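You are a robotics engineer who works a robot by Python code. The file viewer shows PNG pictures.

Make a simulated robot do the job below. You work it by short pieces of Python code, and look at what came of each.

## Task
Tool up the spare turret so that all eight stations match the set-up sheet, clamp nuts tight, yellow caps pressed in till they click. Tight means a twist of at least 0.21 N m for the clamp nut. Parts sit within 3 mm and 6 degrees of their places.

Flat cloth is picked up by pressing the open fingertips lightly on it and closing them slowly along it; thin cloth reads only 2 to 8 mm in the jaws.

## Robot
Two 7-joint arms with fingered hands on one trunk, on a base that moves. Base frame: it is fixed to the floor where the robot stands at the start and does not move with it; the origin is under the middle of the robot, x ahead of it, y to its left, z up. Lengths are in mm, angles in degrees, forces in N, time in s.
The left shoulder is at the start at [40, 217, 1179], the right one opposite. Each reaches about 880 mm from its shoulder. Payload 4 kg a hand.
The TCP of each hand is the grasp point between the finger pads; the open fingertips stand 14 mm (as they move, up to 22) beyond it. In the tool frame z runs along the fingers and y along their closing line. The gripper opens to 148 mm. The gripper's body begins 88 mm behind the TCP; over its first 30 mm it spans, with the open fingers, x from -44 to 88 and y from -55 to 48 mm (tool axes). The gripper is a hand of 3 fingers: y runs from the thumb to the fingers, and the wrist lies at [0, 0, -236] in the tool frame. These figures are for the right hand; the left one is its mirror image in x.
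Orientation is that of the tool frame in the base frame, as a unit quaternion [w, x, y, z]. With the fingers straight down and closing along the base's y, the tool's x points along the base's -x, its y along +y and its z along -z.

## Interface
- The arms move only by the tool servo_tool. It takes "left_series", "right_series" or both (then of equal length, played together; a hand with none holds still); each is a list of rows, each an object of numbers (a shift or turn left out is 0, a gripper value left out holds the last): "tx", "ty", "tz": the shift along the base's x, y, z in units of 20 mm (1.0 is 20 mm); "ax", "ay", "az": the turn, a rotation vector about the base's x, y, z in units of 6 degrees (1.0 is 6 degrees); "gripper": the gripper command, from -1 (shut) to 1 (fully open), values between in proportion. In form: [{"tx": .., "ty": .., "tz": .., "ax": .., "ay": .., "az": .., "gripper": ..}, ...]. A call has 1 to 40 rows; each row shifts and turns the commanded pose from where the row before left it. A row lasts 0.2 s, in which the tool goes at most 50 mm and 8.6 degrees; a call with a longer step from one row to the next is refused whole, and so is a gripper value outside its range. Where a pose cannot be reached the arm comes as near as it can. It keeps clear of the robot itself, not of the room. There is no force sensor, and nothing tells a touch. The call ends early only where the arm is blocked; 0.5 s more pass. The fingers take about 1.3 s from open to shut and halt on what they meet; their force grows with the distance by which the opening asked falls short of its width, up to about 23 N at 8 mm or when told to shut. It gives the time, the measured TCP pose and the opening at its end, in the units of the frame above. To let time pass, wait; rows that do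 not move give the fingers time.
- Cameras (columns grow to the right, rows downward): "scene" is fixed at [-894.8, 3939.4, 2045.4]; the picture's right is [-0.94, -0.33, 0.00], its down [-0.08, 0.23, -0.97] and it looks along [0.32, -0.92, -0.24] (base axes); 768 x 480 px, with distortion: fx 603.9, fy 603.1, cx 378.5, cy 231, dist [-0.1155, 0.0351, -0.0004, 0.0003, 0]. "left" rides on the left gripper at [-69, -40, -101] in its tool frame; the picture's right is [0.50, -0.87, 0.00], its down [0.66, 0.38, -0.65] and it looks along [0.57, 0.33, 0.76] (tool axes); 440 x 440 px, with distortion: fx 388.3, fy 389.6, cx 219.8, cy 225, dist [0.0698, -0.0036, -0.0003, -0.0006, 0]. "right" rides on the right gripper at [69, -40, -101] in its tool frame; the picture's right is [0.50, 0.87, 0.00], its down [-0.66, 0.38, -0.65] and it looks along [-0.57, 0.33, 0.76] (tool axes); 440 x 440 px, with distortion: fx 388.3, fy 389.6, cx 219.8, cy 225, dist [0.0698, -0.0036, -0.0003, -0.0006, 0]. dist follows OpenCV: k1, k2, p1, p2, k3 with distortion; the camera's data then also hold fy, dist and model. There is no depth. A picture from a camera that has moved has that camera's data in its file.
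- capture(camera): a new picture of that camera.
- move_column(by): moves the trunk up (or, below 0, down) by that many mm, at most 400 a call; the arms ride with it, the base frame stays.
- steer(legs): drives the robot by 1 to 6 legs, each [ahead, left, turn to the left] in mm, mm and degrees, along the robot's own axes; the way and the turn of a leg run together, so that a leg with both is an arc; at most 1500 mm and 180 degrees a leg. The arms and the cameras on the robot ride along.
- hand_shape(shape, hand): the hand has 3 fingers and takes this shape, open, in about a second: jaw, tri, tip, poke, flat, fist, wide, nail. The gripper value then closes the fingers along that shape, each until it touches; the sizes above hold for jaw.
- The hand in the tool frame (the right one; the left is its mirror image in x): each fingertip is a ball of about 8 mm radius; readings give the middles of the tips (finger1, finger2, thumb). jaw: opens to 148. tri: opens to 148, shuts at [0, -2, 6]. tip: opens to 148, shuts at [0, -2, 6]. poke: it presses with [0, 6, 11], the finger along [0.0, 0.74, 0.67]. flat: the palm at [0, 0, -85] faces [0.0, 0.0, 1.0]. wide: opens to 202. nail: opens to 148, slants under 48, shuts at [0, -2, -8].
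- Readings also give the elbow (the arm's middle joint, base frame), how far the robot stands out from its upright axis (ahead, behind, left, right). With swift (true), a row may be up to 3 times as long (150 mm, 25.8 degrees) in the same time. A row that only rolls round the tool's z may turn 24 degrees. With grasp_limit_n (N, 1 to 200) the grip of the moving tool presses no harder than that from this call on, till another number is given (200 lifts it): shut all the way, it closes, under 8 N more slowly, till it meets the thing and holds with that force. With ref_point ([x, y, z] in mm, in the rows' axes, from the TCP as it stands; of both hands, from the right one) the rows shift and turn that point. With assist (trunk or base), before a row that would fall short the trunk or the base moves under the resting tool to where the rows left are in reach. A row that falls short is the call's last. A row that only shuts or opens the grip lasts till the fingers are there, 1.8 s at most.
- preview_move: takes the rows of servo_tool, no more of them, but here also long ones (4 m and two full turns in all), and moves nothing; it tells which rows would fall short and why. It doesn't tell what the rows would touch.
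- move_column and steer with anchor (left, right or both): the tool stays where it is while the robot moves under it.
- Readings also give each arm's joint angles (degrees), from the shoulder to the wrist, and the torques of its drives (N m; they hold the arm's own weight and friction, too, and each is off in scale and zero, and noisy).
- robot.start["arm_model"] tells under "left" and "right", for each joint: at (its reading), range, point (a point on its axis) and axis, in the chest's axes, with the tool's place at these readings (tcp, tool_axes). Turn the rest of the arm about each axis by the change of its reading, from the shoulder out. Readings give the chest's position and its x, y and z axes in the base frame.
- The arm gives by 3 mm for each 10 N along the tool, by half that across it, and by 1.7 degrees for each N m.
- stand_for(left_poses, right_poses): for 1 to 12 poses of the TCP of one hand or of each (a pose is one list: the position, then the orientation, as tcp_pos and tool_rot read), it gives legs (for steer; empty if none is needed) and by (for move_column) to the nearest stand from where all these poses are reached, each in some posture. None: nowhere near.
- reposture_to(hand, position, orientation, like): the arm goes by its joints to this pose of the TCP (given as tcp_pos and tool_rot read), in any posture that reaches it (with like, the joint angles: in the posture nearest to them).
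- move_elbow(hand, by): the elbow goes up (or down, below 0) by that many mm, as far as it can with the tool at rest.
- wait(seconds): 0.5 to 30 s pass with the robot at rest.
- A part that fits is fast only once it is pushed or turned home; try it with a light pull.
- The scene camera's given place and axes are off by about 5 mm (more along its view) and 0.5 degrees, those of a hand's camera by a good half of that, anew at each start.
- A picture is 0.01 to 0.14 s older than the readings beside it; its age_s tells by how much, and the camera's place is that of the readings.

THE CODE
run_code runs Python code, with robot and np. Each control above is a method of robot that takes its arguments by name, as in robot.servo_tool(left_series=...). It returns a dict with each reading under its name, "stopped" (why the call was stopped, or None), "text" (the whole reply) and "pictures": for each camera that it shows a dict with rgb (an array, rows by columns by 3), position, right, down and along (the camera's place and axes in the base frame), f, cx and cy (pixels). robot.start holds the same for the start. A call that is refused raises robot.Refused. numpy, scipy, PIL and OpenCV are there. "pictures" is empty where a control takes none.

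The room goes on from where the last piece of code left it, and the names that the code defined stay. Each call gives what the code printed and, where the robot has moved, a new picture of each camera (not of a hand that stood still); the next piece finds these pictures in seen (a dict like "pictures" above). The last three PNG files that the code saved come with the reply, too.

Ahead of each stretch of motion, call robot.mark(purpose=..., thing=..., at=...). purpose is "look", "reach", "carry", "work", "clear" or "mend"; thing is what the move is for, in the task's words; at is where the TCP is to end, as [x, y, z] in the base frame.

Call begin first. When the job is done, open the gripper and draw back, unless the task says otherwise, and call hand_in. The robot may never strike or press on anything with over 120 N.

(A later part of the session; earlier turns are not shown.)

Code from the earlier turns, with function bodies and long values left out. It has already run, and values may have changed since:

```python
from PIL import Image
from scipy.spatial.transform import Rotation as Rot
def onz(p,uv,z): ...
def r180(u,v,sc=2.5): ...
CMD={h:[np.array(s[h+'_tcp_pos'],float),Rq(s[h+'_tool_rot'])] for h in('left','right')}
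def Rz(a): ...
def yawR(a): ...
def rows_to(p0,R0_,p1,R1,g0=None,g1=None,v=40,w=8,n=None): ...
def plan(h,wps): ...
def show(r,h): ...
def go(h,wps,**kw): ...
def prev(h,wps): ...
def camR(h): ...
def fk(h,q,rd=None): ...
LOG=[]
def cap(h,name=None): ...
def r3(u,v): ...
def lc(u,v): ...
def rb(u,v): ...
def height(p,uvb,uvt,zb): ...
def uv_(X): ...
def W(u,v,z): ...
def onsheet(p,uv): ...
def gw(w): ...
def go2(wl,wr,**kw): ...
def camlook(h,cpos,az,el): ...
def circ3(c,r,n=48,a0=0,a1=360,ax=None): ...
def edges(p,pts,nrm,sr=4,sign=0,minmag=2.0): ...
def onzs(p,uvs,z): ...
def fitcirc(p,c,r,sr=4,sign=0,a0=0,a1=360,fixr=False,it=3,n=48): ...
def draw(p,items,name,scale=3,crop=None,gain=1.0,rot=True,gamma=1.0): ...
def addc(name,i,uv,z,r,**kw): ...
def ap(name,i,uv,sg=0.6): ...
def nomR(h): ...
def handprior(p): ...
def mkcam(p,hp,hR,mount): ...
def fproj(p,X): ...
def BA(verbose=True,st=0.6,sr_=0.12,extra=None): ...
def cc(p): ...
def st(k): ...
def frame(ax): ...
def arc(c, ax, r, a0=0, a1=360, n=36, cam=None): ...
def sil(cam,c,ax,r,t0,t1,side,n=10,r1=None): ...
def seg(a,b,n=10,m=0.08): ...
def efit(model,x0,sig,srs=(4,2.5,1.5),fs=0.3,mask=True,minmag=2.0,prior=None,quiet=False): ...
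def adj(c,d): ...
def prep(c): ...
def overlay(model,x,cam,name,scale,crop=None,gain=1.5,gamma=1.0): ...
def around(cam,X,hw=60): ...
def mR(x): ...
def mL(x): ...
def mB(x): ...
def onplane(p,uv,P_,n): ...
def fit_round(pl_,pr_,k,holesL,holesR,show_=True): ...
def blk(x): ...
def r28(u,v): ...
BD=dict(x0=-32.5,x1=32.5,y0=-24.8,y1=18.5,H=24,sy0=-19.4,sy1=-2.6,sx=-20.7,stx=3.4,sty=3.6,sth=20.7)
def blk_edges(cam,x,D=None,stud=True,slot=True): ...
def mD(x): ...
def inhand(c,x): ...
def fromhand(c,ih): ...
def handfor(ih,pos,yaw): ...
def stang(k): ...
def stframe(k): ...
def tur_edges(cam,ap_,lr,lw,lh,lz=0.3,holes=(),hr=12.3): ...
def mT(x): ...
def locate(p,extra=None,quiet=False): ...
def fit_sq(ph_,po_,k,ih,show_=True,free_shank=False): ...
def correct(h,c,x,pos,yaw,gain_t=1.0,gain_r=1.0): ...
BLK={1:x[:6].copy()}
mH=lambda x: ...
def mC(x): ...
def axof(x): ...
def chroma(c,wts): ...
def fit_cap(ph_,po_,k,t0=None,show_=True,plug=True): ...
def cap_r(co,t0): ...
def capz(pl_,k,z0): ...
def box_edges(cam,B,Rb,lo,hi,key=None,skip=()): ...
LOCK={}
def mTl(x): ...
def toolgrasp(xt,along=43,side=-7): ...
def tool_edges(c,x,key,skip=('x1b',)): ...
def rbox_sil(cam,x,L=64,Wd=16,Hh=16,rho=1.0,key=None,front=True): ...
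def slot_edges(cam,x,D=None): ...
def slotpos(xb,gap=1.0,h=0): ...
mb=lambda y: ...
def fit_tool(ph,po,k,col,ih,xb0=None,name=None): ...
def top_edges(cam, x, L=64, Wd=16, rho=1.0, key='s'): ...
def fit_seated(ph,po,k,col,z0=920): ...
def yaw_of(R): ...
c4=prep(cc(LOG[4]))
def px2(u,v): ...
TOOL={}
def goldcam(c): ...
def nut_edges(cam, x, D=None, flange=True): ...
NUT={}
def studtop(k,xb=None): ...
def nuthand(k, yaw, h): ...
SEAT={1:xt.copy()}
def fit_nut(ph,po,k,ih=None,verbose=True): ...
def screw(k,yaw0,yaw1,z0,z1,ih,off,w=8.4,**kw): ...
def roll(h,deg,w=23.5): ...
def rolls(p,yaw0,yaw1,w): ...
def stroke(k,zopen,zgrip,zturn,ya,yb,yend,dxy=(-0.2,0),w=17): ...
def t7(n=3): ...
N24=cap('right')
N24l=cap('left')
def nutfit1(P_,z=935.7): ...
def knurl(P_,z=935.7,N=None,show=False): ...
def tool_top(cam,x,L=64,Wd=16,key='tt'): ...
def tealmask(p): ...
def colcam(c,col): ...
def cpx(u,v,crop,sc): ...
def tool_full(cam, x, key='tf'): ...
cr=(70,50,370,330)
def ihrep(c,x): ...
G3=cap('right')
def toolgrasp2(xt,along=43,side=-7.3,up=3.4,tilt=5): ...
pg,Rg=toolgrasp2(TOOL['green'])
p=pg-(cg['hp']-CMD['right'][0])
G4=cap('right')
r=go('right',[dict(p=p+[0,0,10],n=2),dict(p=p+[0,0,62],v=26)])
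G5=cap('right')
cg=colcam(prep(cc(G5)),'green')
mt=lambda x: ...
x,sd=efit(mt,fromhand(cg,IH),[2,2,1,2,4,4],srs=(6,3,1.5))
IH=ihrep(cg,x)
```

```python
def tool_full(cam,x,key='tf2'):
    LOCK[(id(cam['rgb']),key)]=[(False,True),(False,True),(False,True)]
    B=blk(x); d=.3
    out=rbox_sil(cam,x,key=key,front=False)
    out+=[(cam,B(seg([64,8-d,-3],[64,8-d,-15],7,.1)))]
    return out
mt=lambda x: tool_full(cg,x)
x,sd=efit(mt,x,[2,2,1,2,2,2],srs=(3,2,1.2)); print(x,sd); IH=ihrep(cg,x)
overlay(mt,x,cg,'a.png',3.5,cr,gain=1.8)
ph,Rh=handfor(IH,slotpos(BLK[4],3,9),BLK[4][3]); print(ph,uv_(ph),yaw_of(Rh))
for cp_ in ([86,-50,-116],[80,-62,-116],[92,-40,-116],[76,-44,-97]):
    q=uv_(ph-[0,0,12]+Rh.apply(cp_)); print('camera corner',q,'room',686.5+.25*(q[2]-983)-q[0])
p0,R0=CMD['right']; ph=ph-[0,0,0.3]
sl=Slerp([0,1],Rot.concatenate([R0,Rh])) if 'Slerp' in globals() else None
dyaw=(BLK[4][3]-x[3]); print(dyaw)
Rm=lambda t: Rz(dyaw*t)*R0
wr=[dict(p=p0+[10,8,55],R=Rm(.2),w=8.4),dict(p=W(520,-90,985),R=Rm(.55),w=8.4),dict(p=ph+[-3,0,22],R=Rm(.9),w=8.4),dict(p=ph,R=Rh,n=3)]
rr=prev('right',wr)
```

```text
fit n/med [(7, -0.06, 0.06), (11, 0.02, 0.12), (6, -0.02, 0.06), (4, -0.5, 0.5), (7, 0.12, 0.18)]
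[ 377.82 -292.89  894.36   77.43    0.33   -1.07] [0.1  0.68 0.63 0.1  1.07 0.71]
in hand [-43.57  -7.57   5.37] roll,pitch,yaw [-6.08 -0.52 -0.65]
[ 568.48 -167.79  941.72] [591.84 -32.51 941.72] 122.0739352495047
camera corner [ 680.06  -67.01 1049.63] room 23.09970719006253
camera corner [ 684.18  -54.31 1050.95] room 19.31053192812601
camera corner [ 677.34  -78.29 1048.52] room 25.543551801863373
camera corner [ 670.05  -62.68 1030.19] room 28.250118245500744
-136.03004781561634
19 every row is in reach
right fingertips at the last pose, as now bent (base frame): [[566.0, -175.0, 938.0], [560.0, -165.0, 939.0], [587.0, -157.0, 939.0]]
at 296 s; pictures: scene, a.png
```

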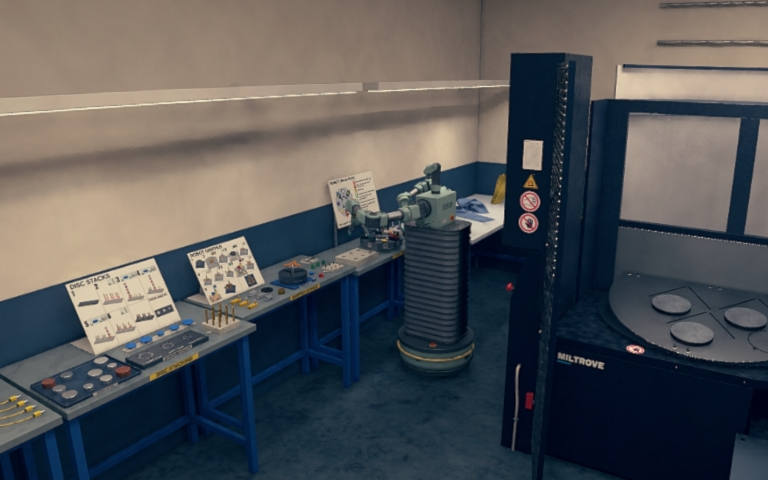

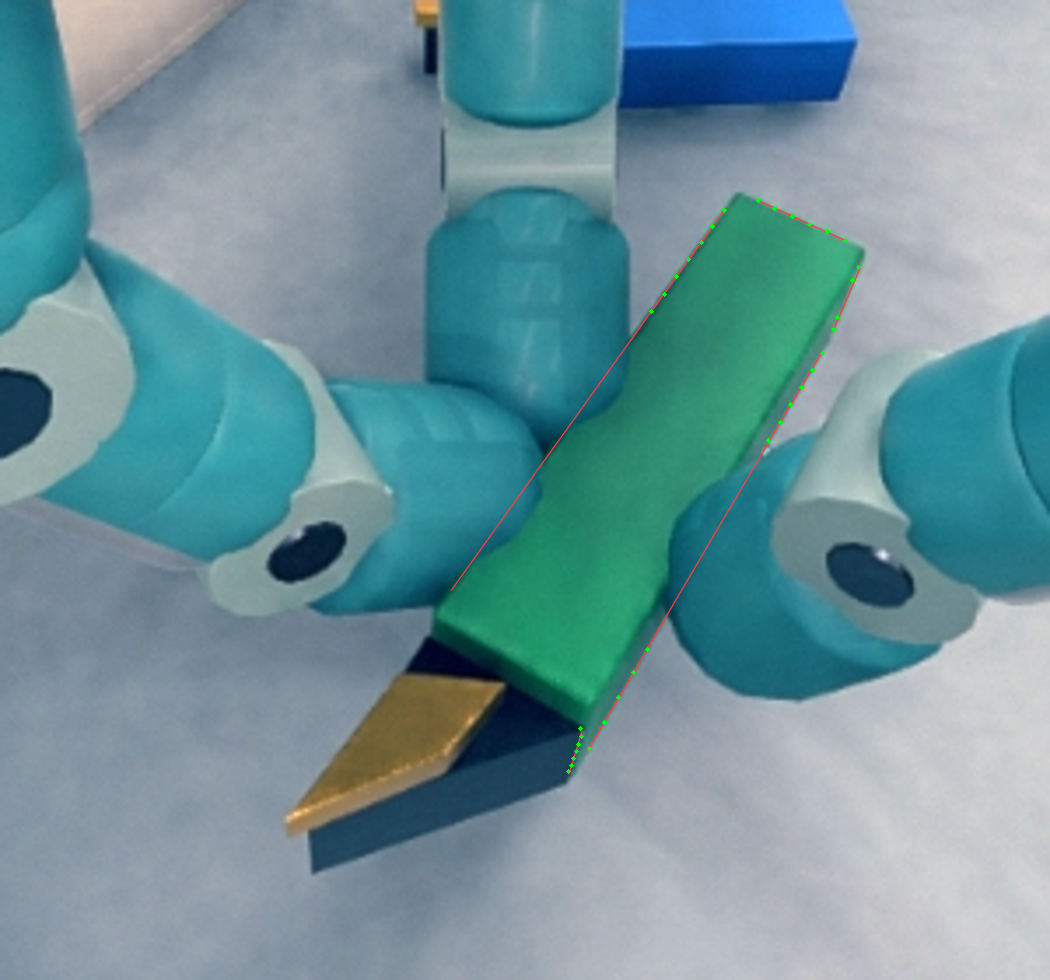

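```python
wr=[dict(p=p0+[10,8,55],R=Rm(.2),w=8.4),dict(p=W(520,-90,985),R=Rm(.6),w=8.4),dict(p=ph+[0,0,20],R=Rh,w=8.4),dict(p=ph,R=Rh,n=2)]
robot.mark(purpose='carry',thing='green tool into the square block at station 4',at=[float(v) for v in ph])
r=go('right',wr)
G6=cap('right');G6l=cap('left')
def fit_tool(ph,po,k,col,ih,xb0=None,useblk=True):
    ch=prep(cc(ph)); co=locate(po,quiet=True) if po is not None else None
    xb0=BLK[k] if xb0 is None else xb0
    chc=colcam(ch,col); coc=colcam(co,col) if co is not None else None
    x0=fromhand(ch,ih)
    def m(y):
        c=adj(ch,y[:6]); c2=adj(chc,y[:6]); xb=np.r_[xb0[:2]+y[12:14],xb0[2],xb0[3]+y[14],0,0]
        out=blk_edges(c,xb)+tool_full(c2,y[6:12])
        if co is not None: out+=blk_edges(co,xb)+rbox_sil(coc,y[6:12],key='t')
        return out
    y0=np.r_[np.zeros(6),x0,0,0,0]
    y,sd=efit(m,y0,[1,1,.8,.15,.15,.15, 1.5,1.5,1.2,1,1.5,1.5, .3,.3,.3],srs=(5,3,1.5,1.2))
    c=adj(ch,y[:6]); xb=np.r_[xb0[:2]+y[12:14],xb0[2],xb0[3]+y[14],0,0]; xt=y[6:12]
    Rb=Rz(xb[3]); rel=Rb.inv().apply(xt[:3]-xb[:3]); tl=Rb.inv().apply([xt[4],xt[5],0])
    print('camadj',y[:6],'\ntool',xt,'sd',sd[6:12],'\nblock',xb); ihrep(c,xt)
    print('gap to stop %.2f  side err %.2f  bottom over top %.2f  yaw err %.2f roll %.2f pitch(nose down+) %.2f'%(rel[0]-BD['sx'],rel[1]+10.45,rel[2]-16,(xt[3]-xb[3]+180)%360-180,tl[0],tl[1]))
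    fit_tool.last=(m,y,ch,co)
    return c,xt,xb
c,xt,xb=fit_tool(G6,G6l,4,'green',IH)
m,y,ch,co=fit_tool.last
overlay(m,y,ch,'a.png',3.5,(70,20,370,320),gain=2.2,gamma=.7)
overlay(m,y,co,'b.png',10,around(co,BLK[4][:3]+[0,0,10],45),gain=2,gamma=.75)
```

```text
right t 300.7 pos [ 570.2 -169.3  942.2] err [ 1.72 -1.51  0.78] roterr [ 0.05 -0.28 -0.16] w 18.5 stop None
   J [96.5, 28.0, -101.3, 93.4, -113.1, 89.5, -6.6] T [20.43, -1.05, 6.67, -1.15, -0.05, -0.36, -0.01]
cap 178 right cam-in-read [ 67.97 -38.22 -99.44] cam-in-cmd [  70.03  -38.32 -100.48]
cap 179 left cam-in-read [ -67.92  -38.75 -101.17] cam-in-cmd [ -69.38  -40.   -101.92]
  fit n/med [(3, 0.41, 0.41), (8, 0.0, 0.2), (4, -0.06, 0.06), (3, -0.03, 0.03), (3, 0.47, 0.79), (6, -0.01, 0.05), (2, -0.6, 0.6), (1, 0.55, 0.55), 0, (2, 0.02, 0.02), (8, 0.14, 0.15), (10, -0.13, 0.21), (6, 0.01, 0.04), (2, -0.3, 0.3), (6, -0.02, 0.18), (11, 0.06, 0.09), (14, -0.52, 0.52), (8, -0.43, 0.43), (14, 0.21, 0.21), (6, 0.07, 0.07), (6, -0.57, 0.57), (4, -0.32, 0.32), (3, 0.35, 0.35), (7, -0.12, 0.12), 0, (19, -0.01, 0.1), (9, 0.08, 0.22), (6, -0.28, 0.28), 0, (6, -0.23, 0.23)]
camadj [-0.83  0.74 -0.3   0.03  0.05  0.03] 
tool [ 552.89 -127.45  936.61  -58.94   -0.5    -1.9 ] sd [0.2  0.28 0.19 0.16 0.38 0.47] 
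block [ 572.06 -139.21  912.55  -58.81    0.      0.  ]
in hand [-43.11  -7.94   5.59] roll,pitch,yaw [-4.99 -1.87 -0.79]
gap to stop 4.10  side err 0.14  bottom over top 8.06  yaw err -0.13 roll 1.37 pitch(nose down+) -1.41
at 301 s; pictures: scene, right, a.png, b.png
```

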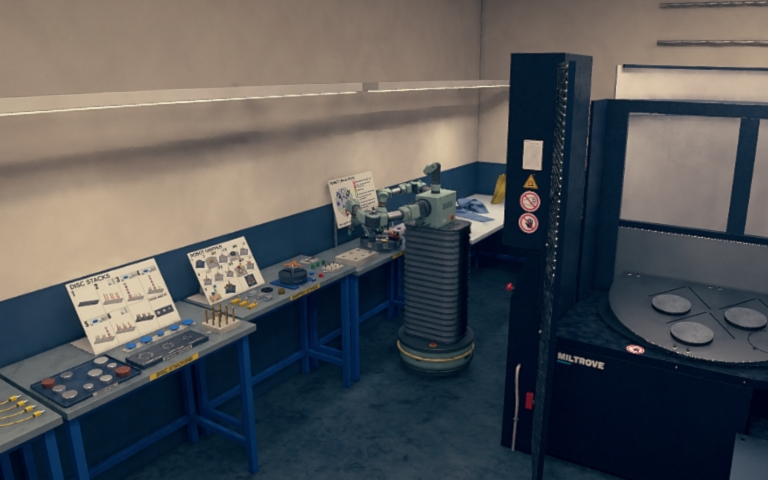

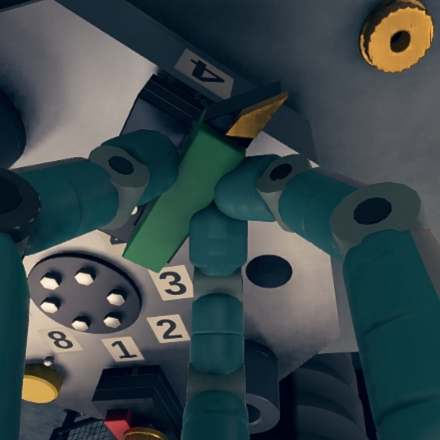

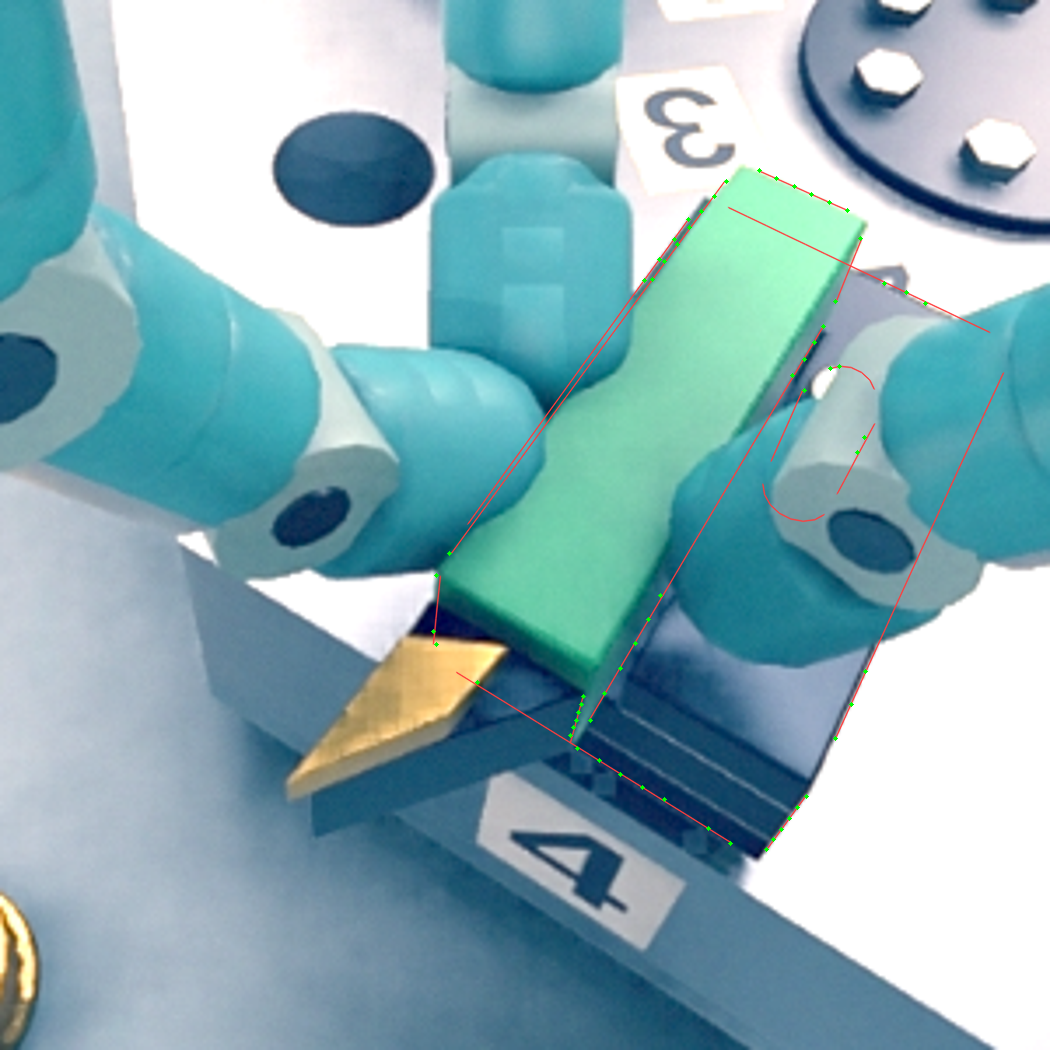

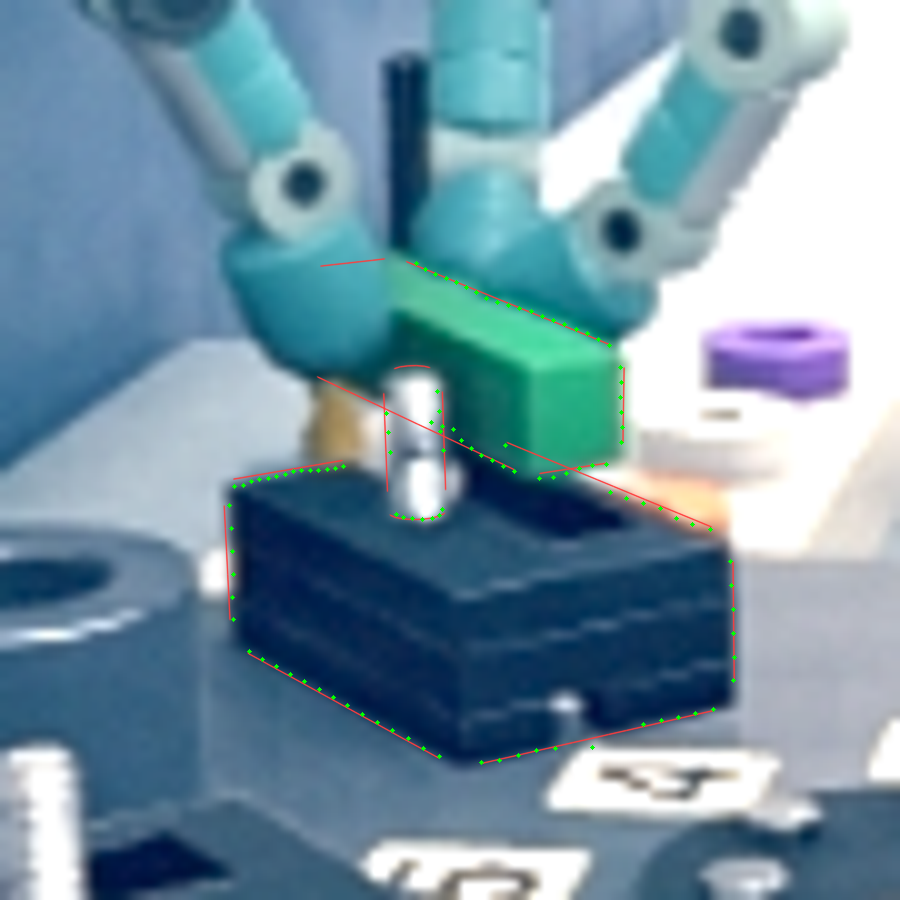

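```python
IH=inhand(c,xt)
p,R=correct('right',c,xt,slotpos(xb,2.0,1.5),xb[3],1.0,0.7)
r=go('right',[dict(p=p,R=R,n=4)])
G7=cap('right');G7l=cap('left')
c,xt,xb=fit_tool(G7,G7l,4,'green',IH)
m,y,ch,co=fit_tool.last
overlay(m,y,ch,'a.png',3.5,(70,20,370,320),gain=1.8,gamma=.7)
overlay(m,y,co,'b.png',10,around(co,BLK[4][:3]+[0,0,10],45),gain=2,gamma=.75)
```

```text
correction [-1.05  1.73 -7.17] [0.35 1.33 0.09]
right t 302.0 pos [ 567.5 -167.3  935.6] err [ 0.07 -1.23  1.35] roterr [ 0.02 -0.08 -0.35] w 18.0 stop None
   J [95.8, 27.3, -101.5, 92.0, -112.1, 89.8, -7.7] T [20.56, -0.05, 6.49, -0.91, -0.03, -0.34, -0.01]
cap 180 right cam-in-read [ 68.24 -40.09 -98.94] cam-in-cmd [  69.42  -39.05 -100.49]
cap 181 left cam-in-read [ -67.92  -38.75 -101.17] cam-in-cmd [ -69.51  -40.06 -101.89]
  fit n/med [(4, -0.04, 0.04), (4, -0.0, 0.17), (4, -0.14, 0.14), (3, -0.08, 0.08), (5, 0.2, 0.34), (6, 0.02, 0.04), (1, 0.91, 0.91), (2, -0.41, 0.41), 0, (2, -0.11, 0.11), (8, -0.01, 0.07), (8, -0.0, 0.15), (6, -0.04, 0.06), (3, -0.42, 0.42), (6, 0.05, 0.24), (11, -0.01, 0.12), (14, -0.52, 0.52), (7, -0.37, 0.46), (14, 0.16, 0.16), (6, 0.05, 0.06), (6, -0.54, 0.54), (6, -0.32, 0.32), 0, (8, -0.01, 0.18), 0, (20, -0.04, 0.06), (4, 0.43, 0.43), (6, -0.11, 0.11), 0, (6, -0.17, 0.17)]
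camadj [-0.17  0.5  -0.45 -0.02  0.    0.02] 
tool [ 551.6  -125.28  929.51  -58.7    -0.96   -0.83] sd [0.19 0.27 0.18 0.16 0.36 0.46] 
block [ 572.09 -139.16  912.55  -58.84    0.      0.  ]
in hand [-43.15  -8.01   6.38] roll,pitch,yaw [-4.99 -2.68 -0.47]
gap to stop 1.62  side err 0.10  bottom over top 0.96  yaw err 0.14 roll 0.21 pitch(nose down+) -1.26
at 302 s; pictures: scene, right, a.png, b.png
```

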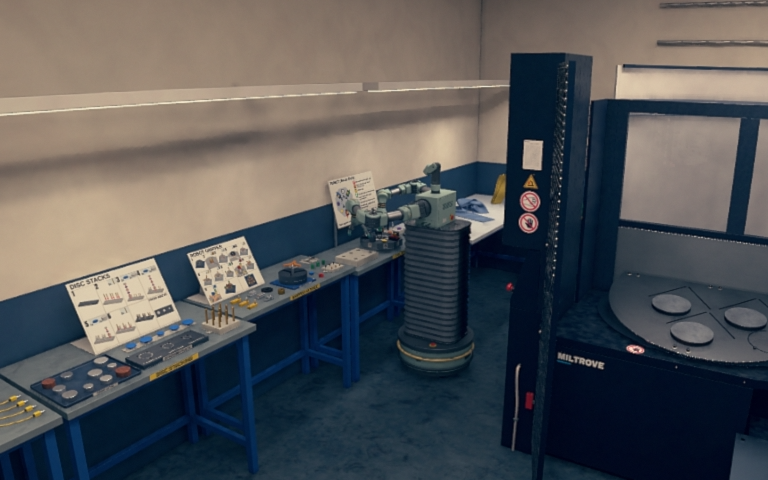

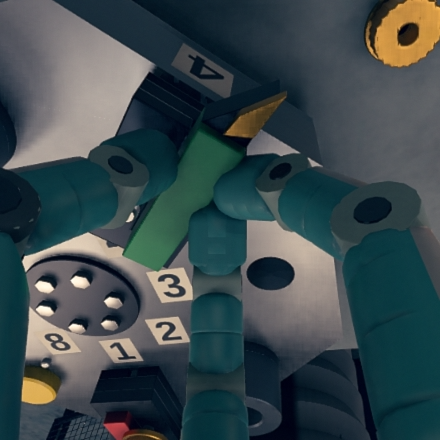

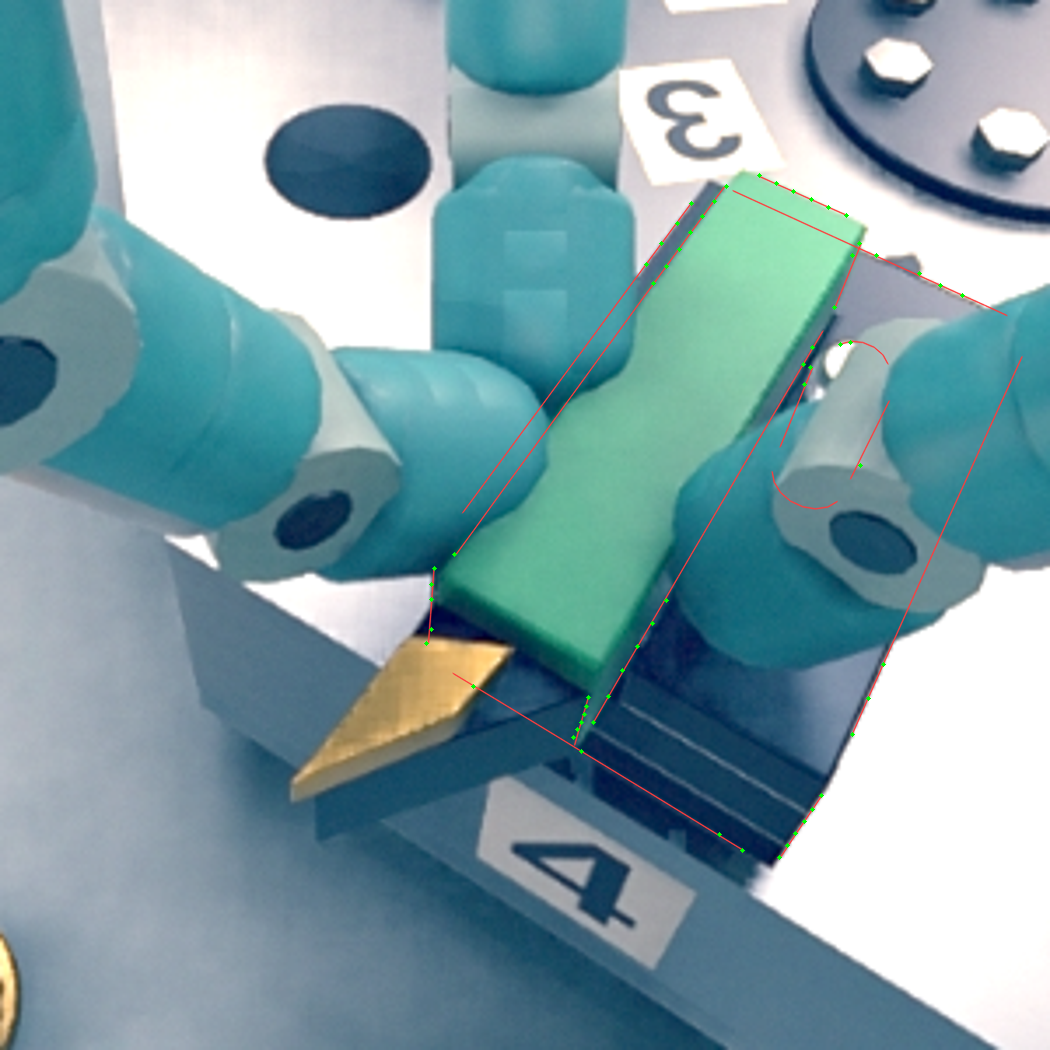

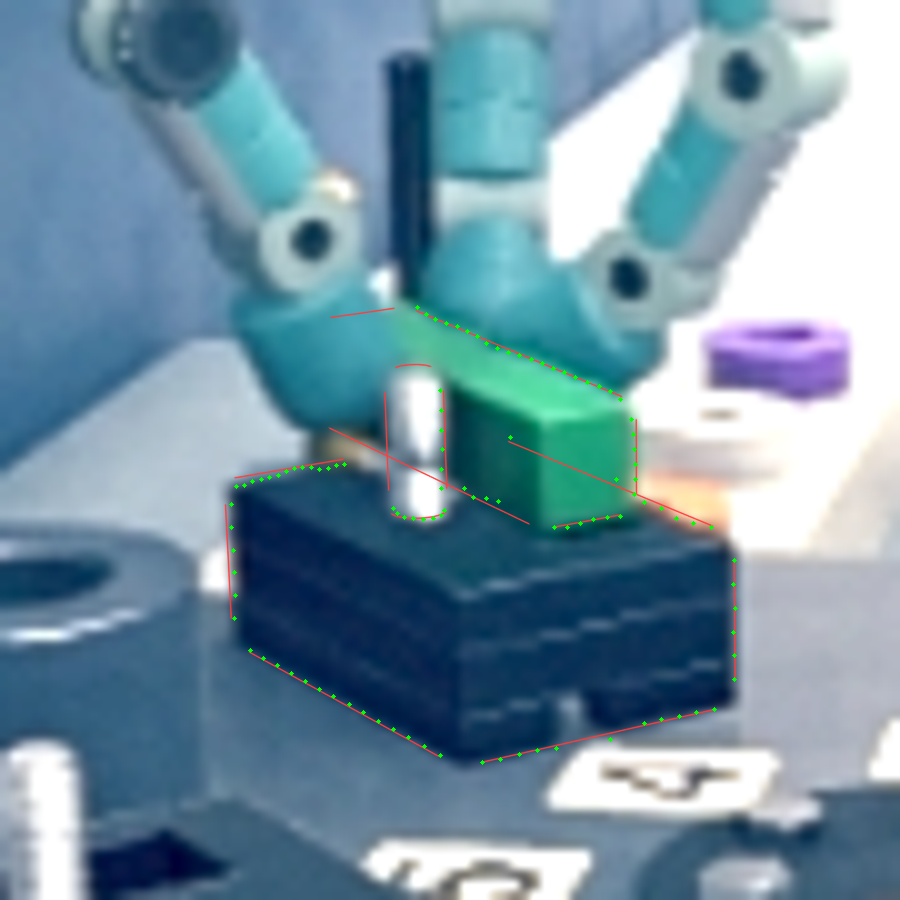

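```python
IH=inhand(c,xt)
p,R=correct('right',c,xt,slotpos(xb,1.5,-3.8),xb[3],1.0,0.5)
r=go('right',[dict(p=p,R=R,n=4)])
G8=cap('right');G8l=cap('left')
Image.fromarray(np.hstack([draw(P_,[],None,2.8,(70,20,370,320),gain=1.8,gamma=.7) for P_ in (G7,G8)])).save('a.png')
Image.fromarray(np.hstack([draw(P_,[],None,9,around(co,BLK[4][:3]+[0,0,10],45),gain=2,gamma=.75) for P_ in (G7l,G8l)])).save('b.png')
print(cc(G8)['hp']-CMD['right'][0],cc(G7)['hp']-G7['cmd'][0])
```

```text
correction [-0.17  0.   -5.22] [ 0.48  0.42 -0.07]
right t 303.2 pos [ 568.7 -166.4  931.4] err [ 1.43 -0.34  2.38] roterr [-0.04 -0.21 -0.1 ] w 18.1 stop None
   J [95.2, 27.4, -101.4, 91.8, -112.0, 89.4, -7.8] T [20.77, -0.83, 6.59, -1.35, 0.15, -0.29, -0.09]
cap 182 right cam-in-read [ 66.97 -37.54 -98.96] cam-in-cmd [  67.71  -38.41 -101.57]
cap 183 left cam-in-read [ -67.96  -38.66 -101.17] cam-in-cmd [ -69.63  -40.01 -101.93]
[0.08 0.1  1.24] [-0.06 -0.98  0.29]
at 303 s; pictures: scene, right, a.png, b.png
```

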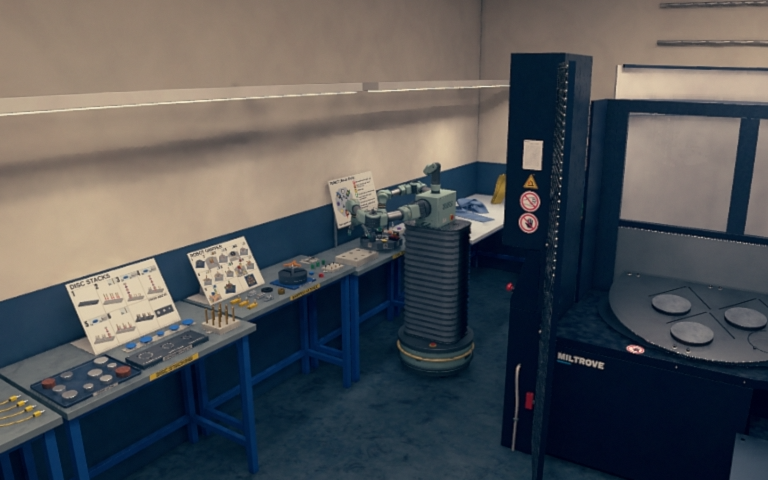

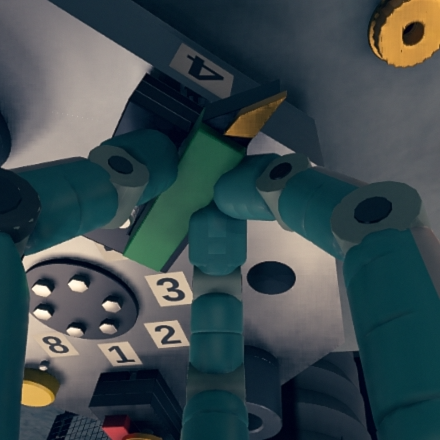

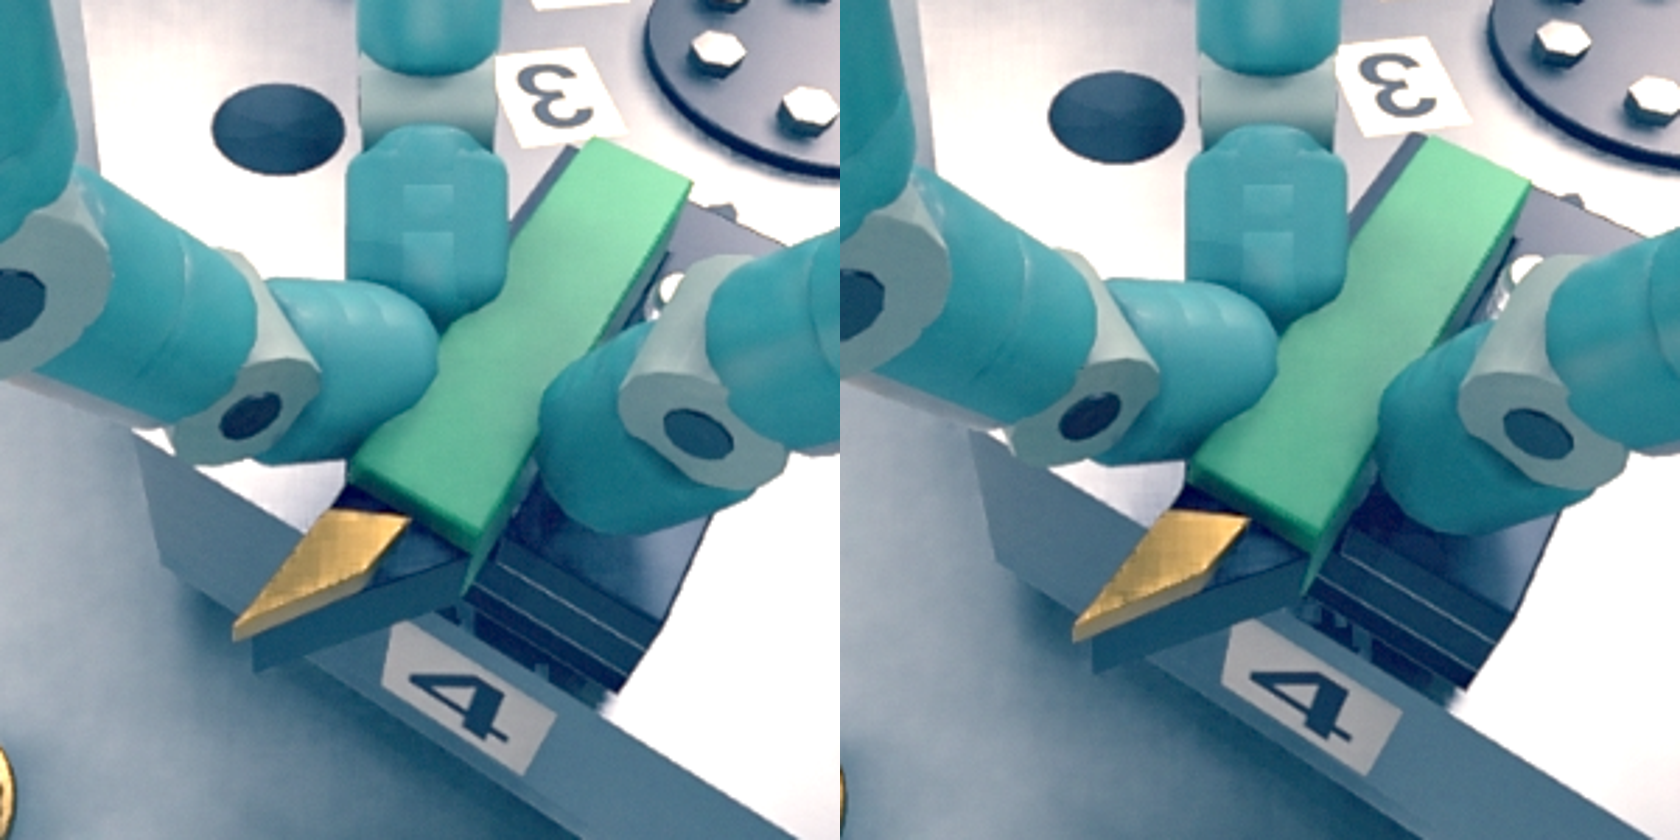

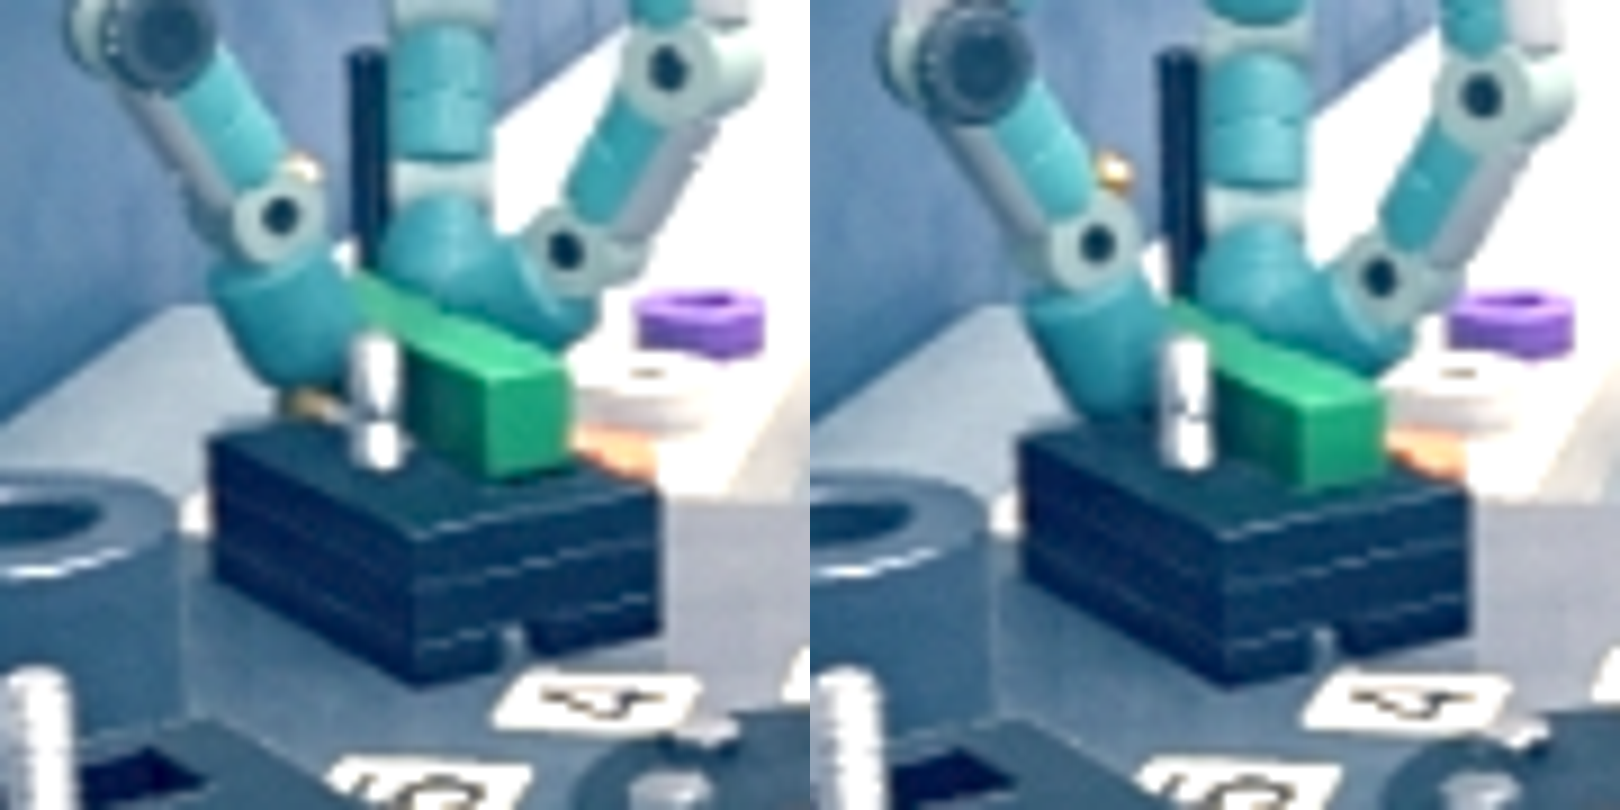

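```python
ex=Rz(xb[3]).apply([1,0,0])
p=CMD['right'][0]-2.2*ex-[0,0,0.6]
robot.mark(purpose='work',thing='green tool against the stop',at=[float(v) for v in p])
r=go('right',[dict(p=p,n=3),dict(p=p,n=1)])
G9=cap('right')
robot.mark(purpose='clear',thing='green tool',at=[float(v) for v in p+[0,0,2]])
r=go('right',[dict(p=p,g=gw(20),n=1),dict(p=p+[0,0,2],g=gw(34),n=4)])
G10=cap('right');G10l=cap('left')
c,xt,xb=fit_seated(G10,G10l,4,'green',920.7)
m,y,ch,co=fit_seated.last
overlay(m,y,ch,'a.png',3.5,(70,20,370,320),gain=1.8,gamma=.7)
overlay(m,y,co,'b.png',10,around(co,BLK[4][:3]+[0,0,10],45),gain=2,gamma=.75)
```

```text
right t 304.3 pos [ 566.8 -164.4  929.6] err [ 0.67 -0.22  1.18] roterr [-0.15 -0.41 -0.21] w 18.3 stop None
   J [95.1, 27.4, -101.4, 92.1, -112.1, 89.4, -7.3] T [21.06, -1.23, 6.7, -0.19, 0.42, -0.14, 0.0]
cap 184 right cam-in-read [ 68.57 -38.41 -99.94] cam-in-cmd [  68.55  -38.29 -101.71]
right t 306.0 pos [ 567.2 -164.2  930.3] err [ 1.07 -0.02 -0.12] roterr [ 0.1  -0.42 -0.2 ] w 34.9 stop None
   J [95.2, 27.3, -101.4, 92.0, -112.0, 89.5, -7.5] T [20.91, -1.17, 6.19, -1.28, 0.08, -0.16, -0.05]
cap 185 right cam-in-read [  69.    -38.65 -100.23] cam-in-cmd [  69.44  -38.6  -100.51]
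cap 186 left cam-in-read [ -67.92  -38.75 -101.17] cam-in-cmd [ -69.63  -40.01 -101.93]
  fit n/med [(13, -0.1, 0.1), (8, 0.7, 0.71), (11, -0.13, 0.13), (3, -0.02, 0.13), (6, -0.03, 0.07), (6, -0.02, 0.06), 0, (4, -0.51, 0.51), 0, (6, -0.13, 0.26), (20, -0.02, 0.06), (6, -0.01, 0.06), (2, -0.48, 0.48), (10, 0.01, 0.07), (7, -0.63, 0.63), (7, -0.48, 0.48), (14, 0.18, 0.18), (6, 0.05, 0.05), (6, -0.46, 0.46), (5, -0.35, 0.35), (1, 0.4, 0.4), (7, -0.01, 0.12), 0, (13, -0.01, 0.09), 0, (3, -0.25, 0.25)]
camadj [-1.04  0.45  0.57 -0.14  0.02  0.01] 
tool [ 550.22 -124.36  920.39  -58.3     0.75    0.37] sd [0.28 0.34 0.34 0.25 0.86 1.01] 
block [ 572.   -139.3   912.55  -58.94    0.      0.  ]
gap to stop 0.05  side err -0.50  top over top 7.84  yaw err 0.64 roll 0.07 pitch(nose down+) 0.83
at 306 s; pictures: scene, right, a.png, b.png
```

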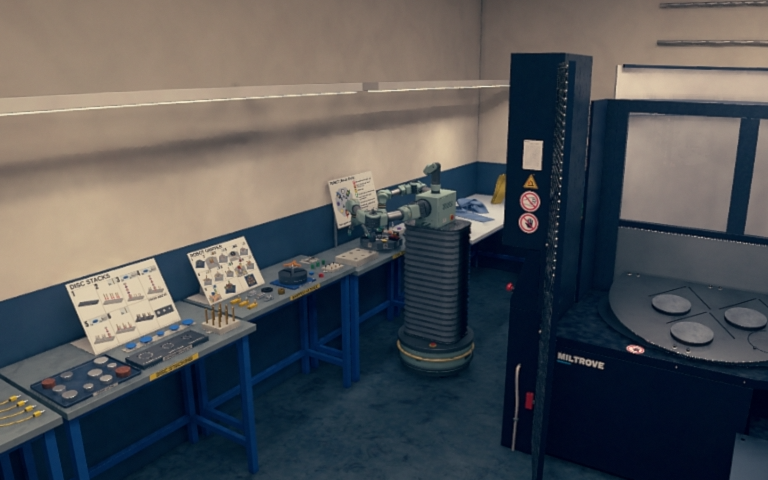

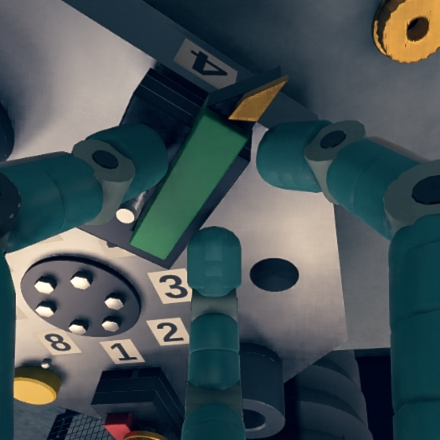

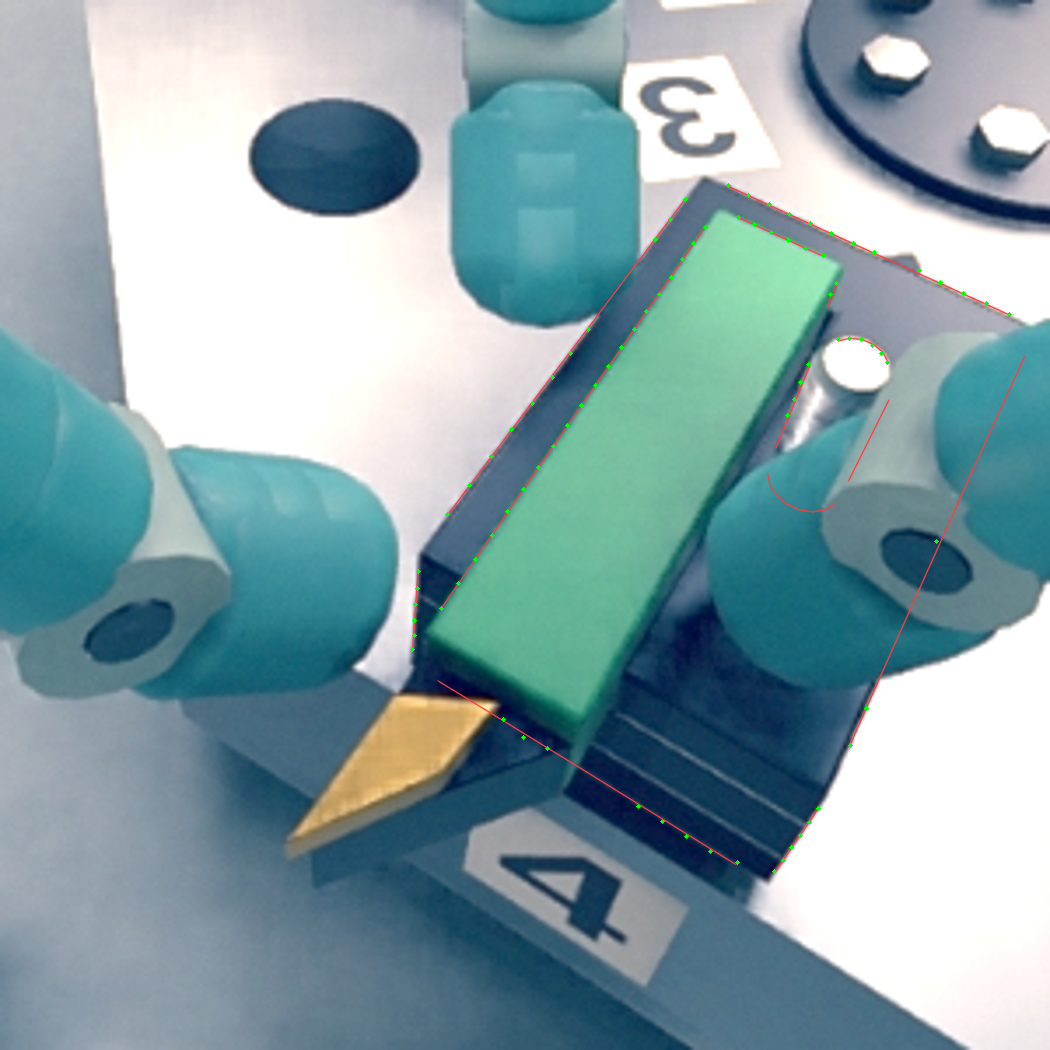

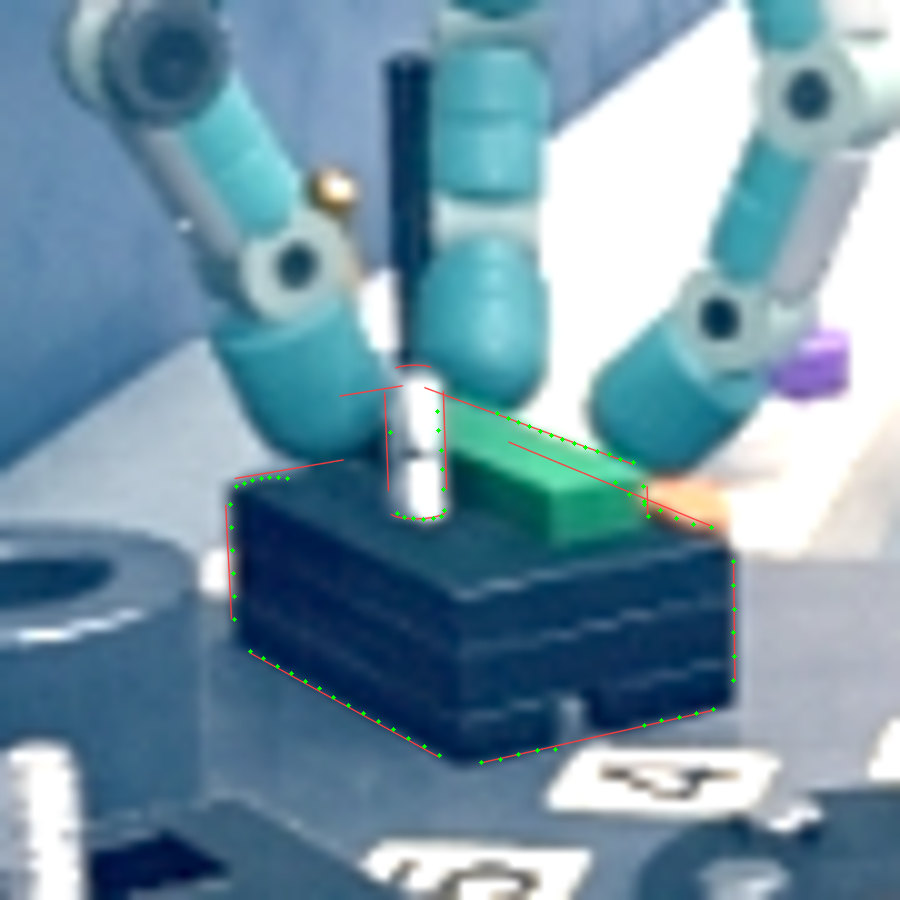

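```python
SEAT[4]=xt.copy(); BLK[4][:4]=(BLK[4][:4]+xb[:4])/2
cl=locate(N24l,quiet=True); ch=cc(N24); hp=ch['hp']; er=ch['hR'].apply([0,-1,0]); it=[]
for rad in range(20,71,10): it.append(('l',fproj(cl,np.array([hp+er*rad+[0,0,z] for z in np.linspace(-20,70,8)])),(255,60,60)))
for z in range(-20,71,10): it.append(('l',fproj(cl,np.array([hp+er*rad+[0,0,z] for rad in np.linspace(0,70,8)])),(255,255,0) if z==0 else (60,255,60)))
draw(cl,it,'a.png',10,around(cl,hp+er*35+[0,0,25],48),gain=1.8)
cg=prep(cc(G10))
print('green tip',uv_(onz(cg,cpx(288,848,(70,20,370,320),3.5),921.5)))
for nm,(u,v),z in (('tab a',(183,410),821),('tab b',(180,444),821),('tab c',(203,408),821),('rack nl',(192,484),848.4),('rack fl',(222,327),848.4)):
    print(nm,uv_(onz(c4,r180(u,v,2),z)))
print(uv_(NUT['nutA']),N24['tips'])
draw(c4,[],'b.png',8,(300,170,420,270),gain=1.8)
```

```text
green tip [621.22 -59.59 921.5 ]
tab a [ 640.46 -135.26  821.  ]
tab b [ 616.16 -137.8   821.  ]
tab c [ 641.9 -147.1  821. ]
rack nl [ 574.13 -159.54  848.4 ]
rack fl [ 682.83 -159.19  848.4 ]
[ 595.81 -114.79  834.32] [[ 25.6  13.2   5.9]
 [-24.1  15.4   6.2]
 [  0.3 -29.3   5.3]]
at 306 s; pictures: a.png, b.png
```

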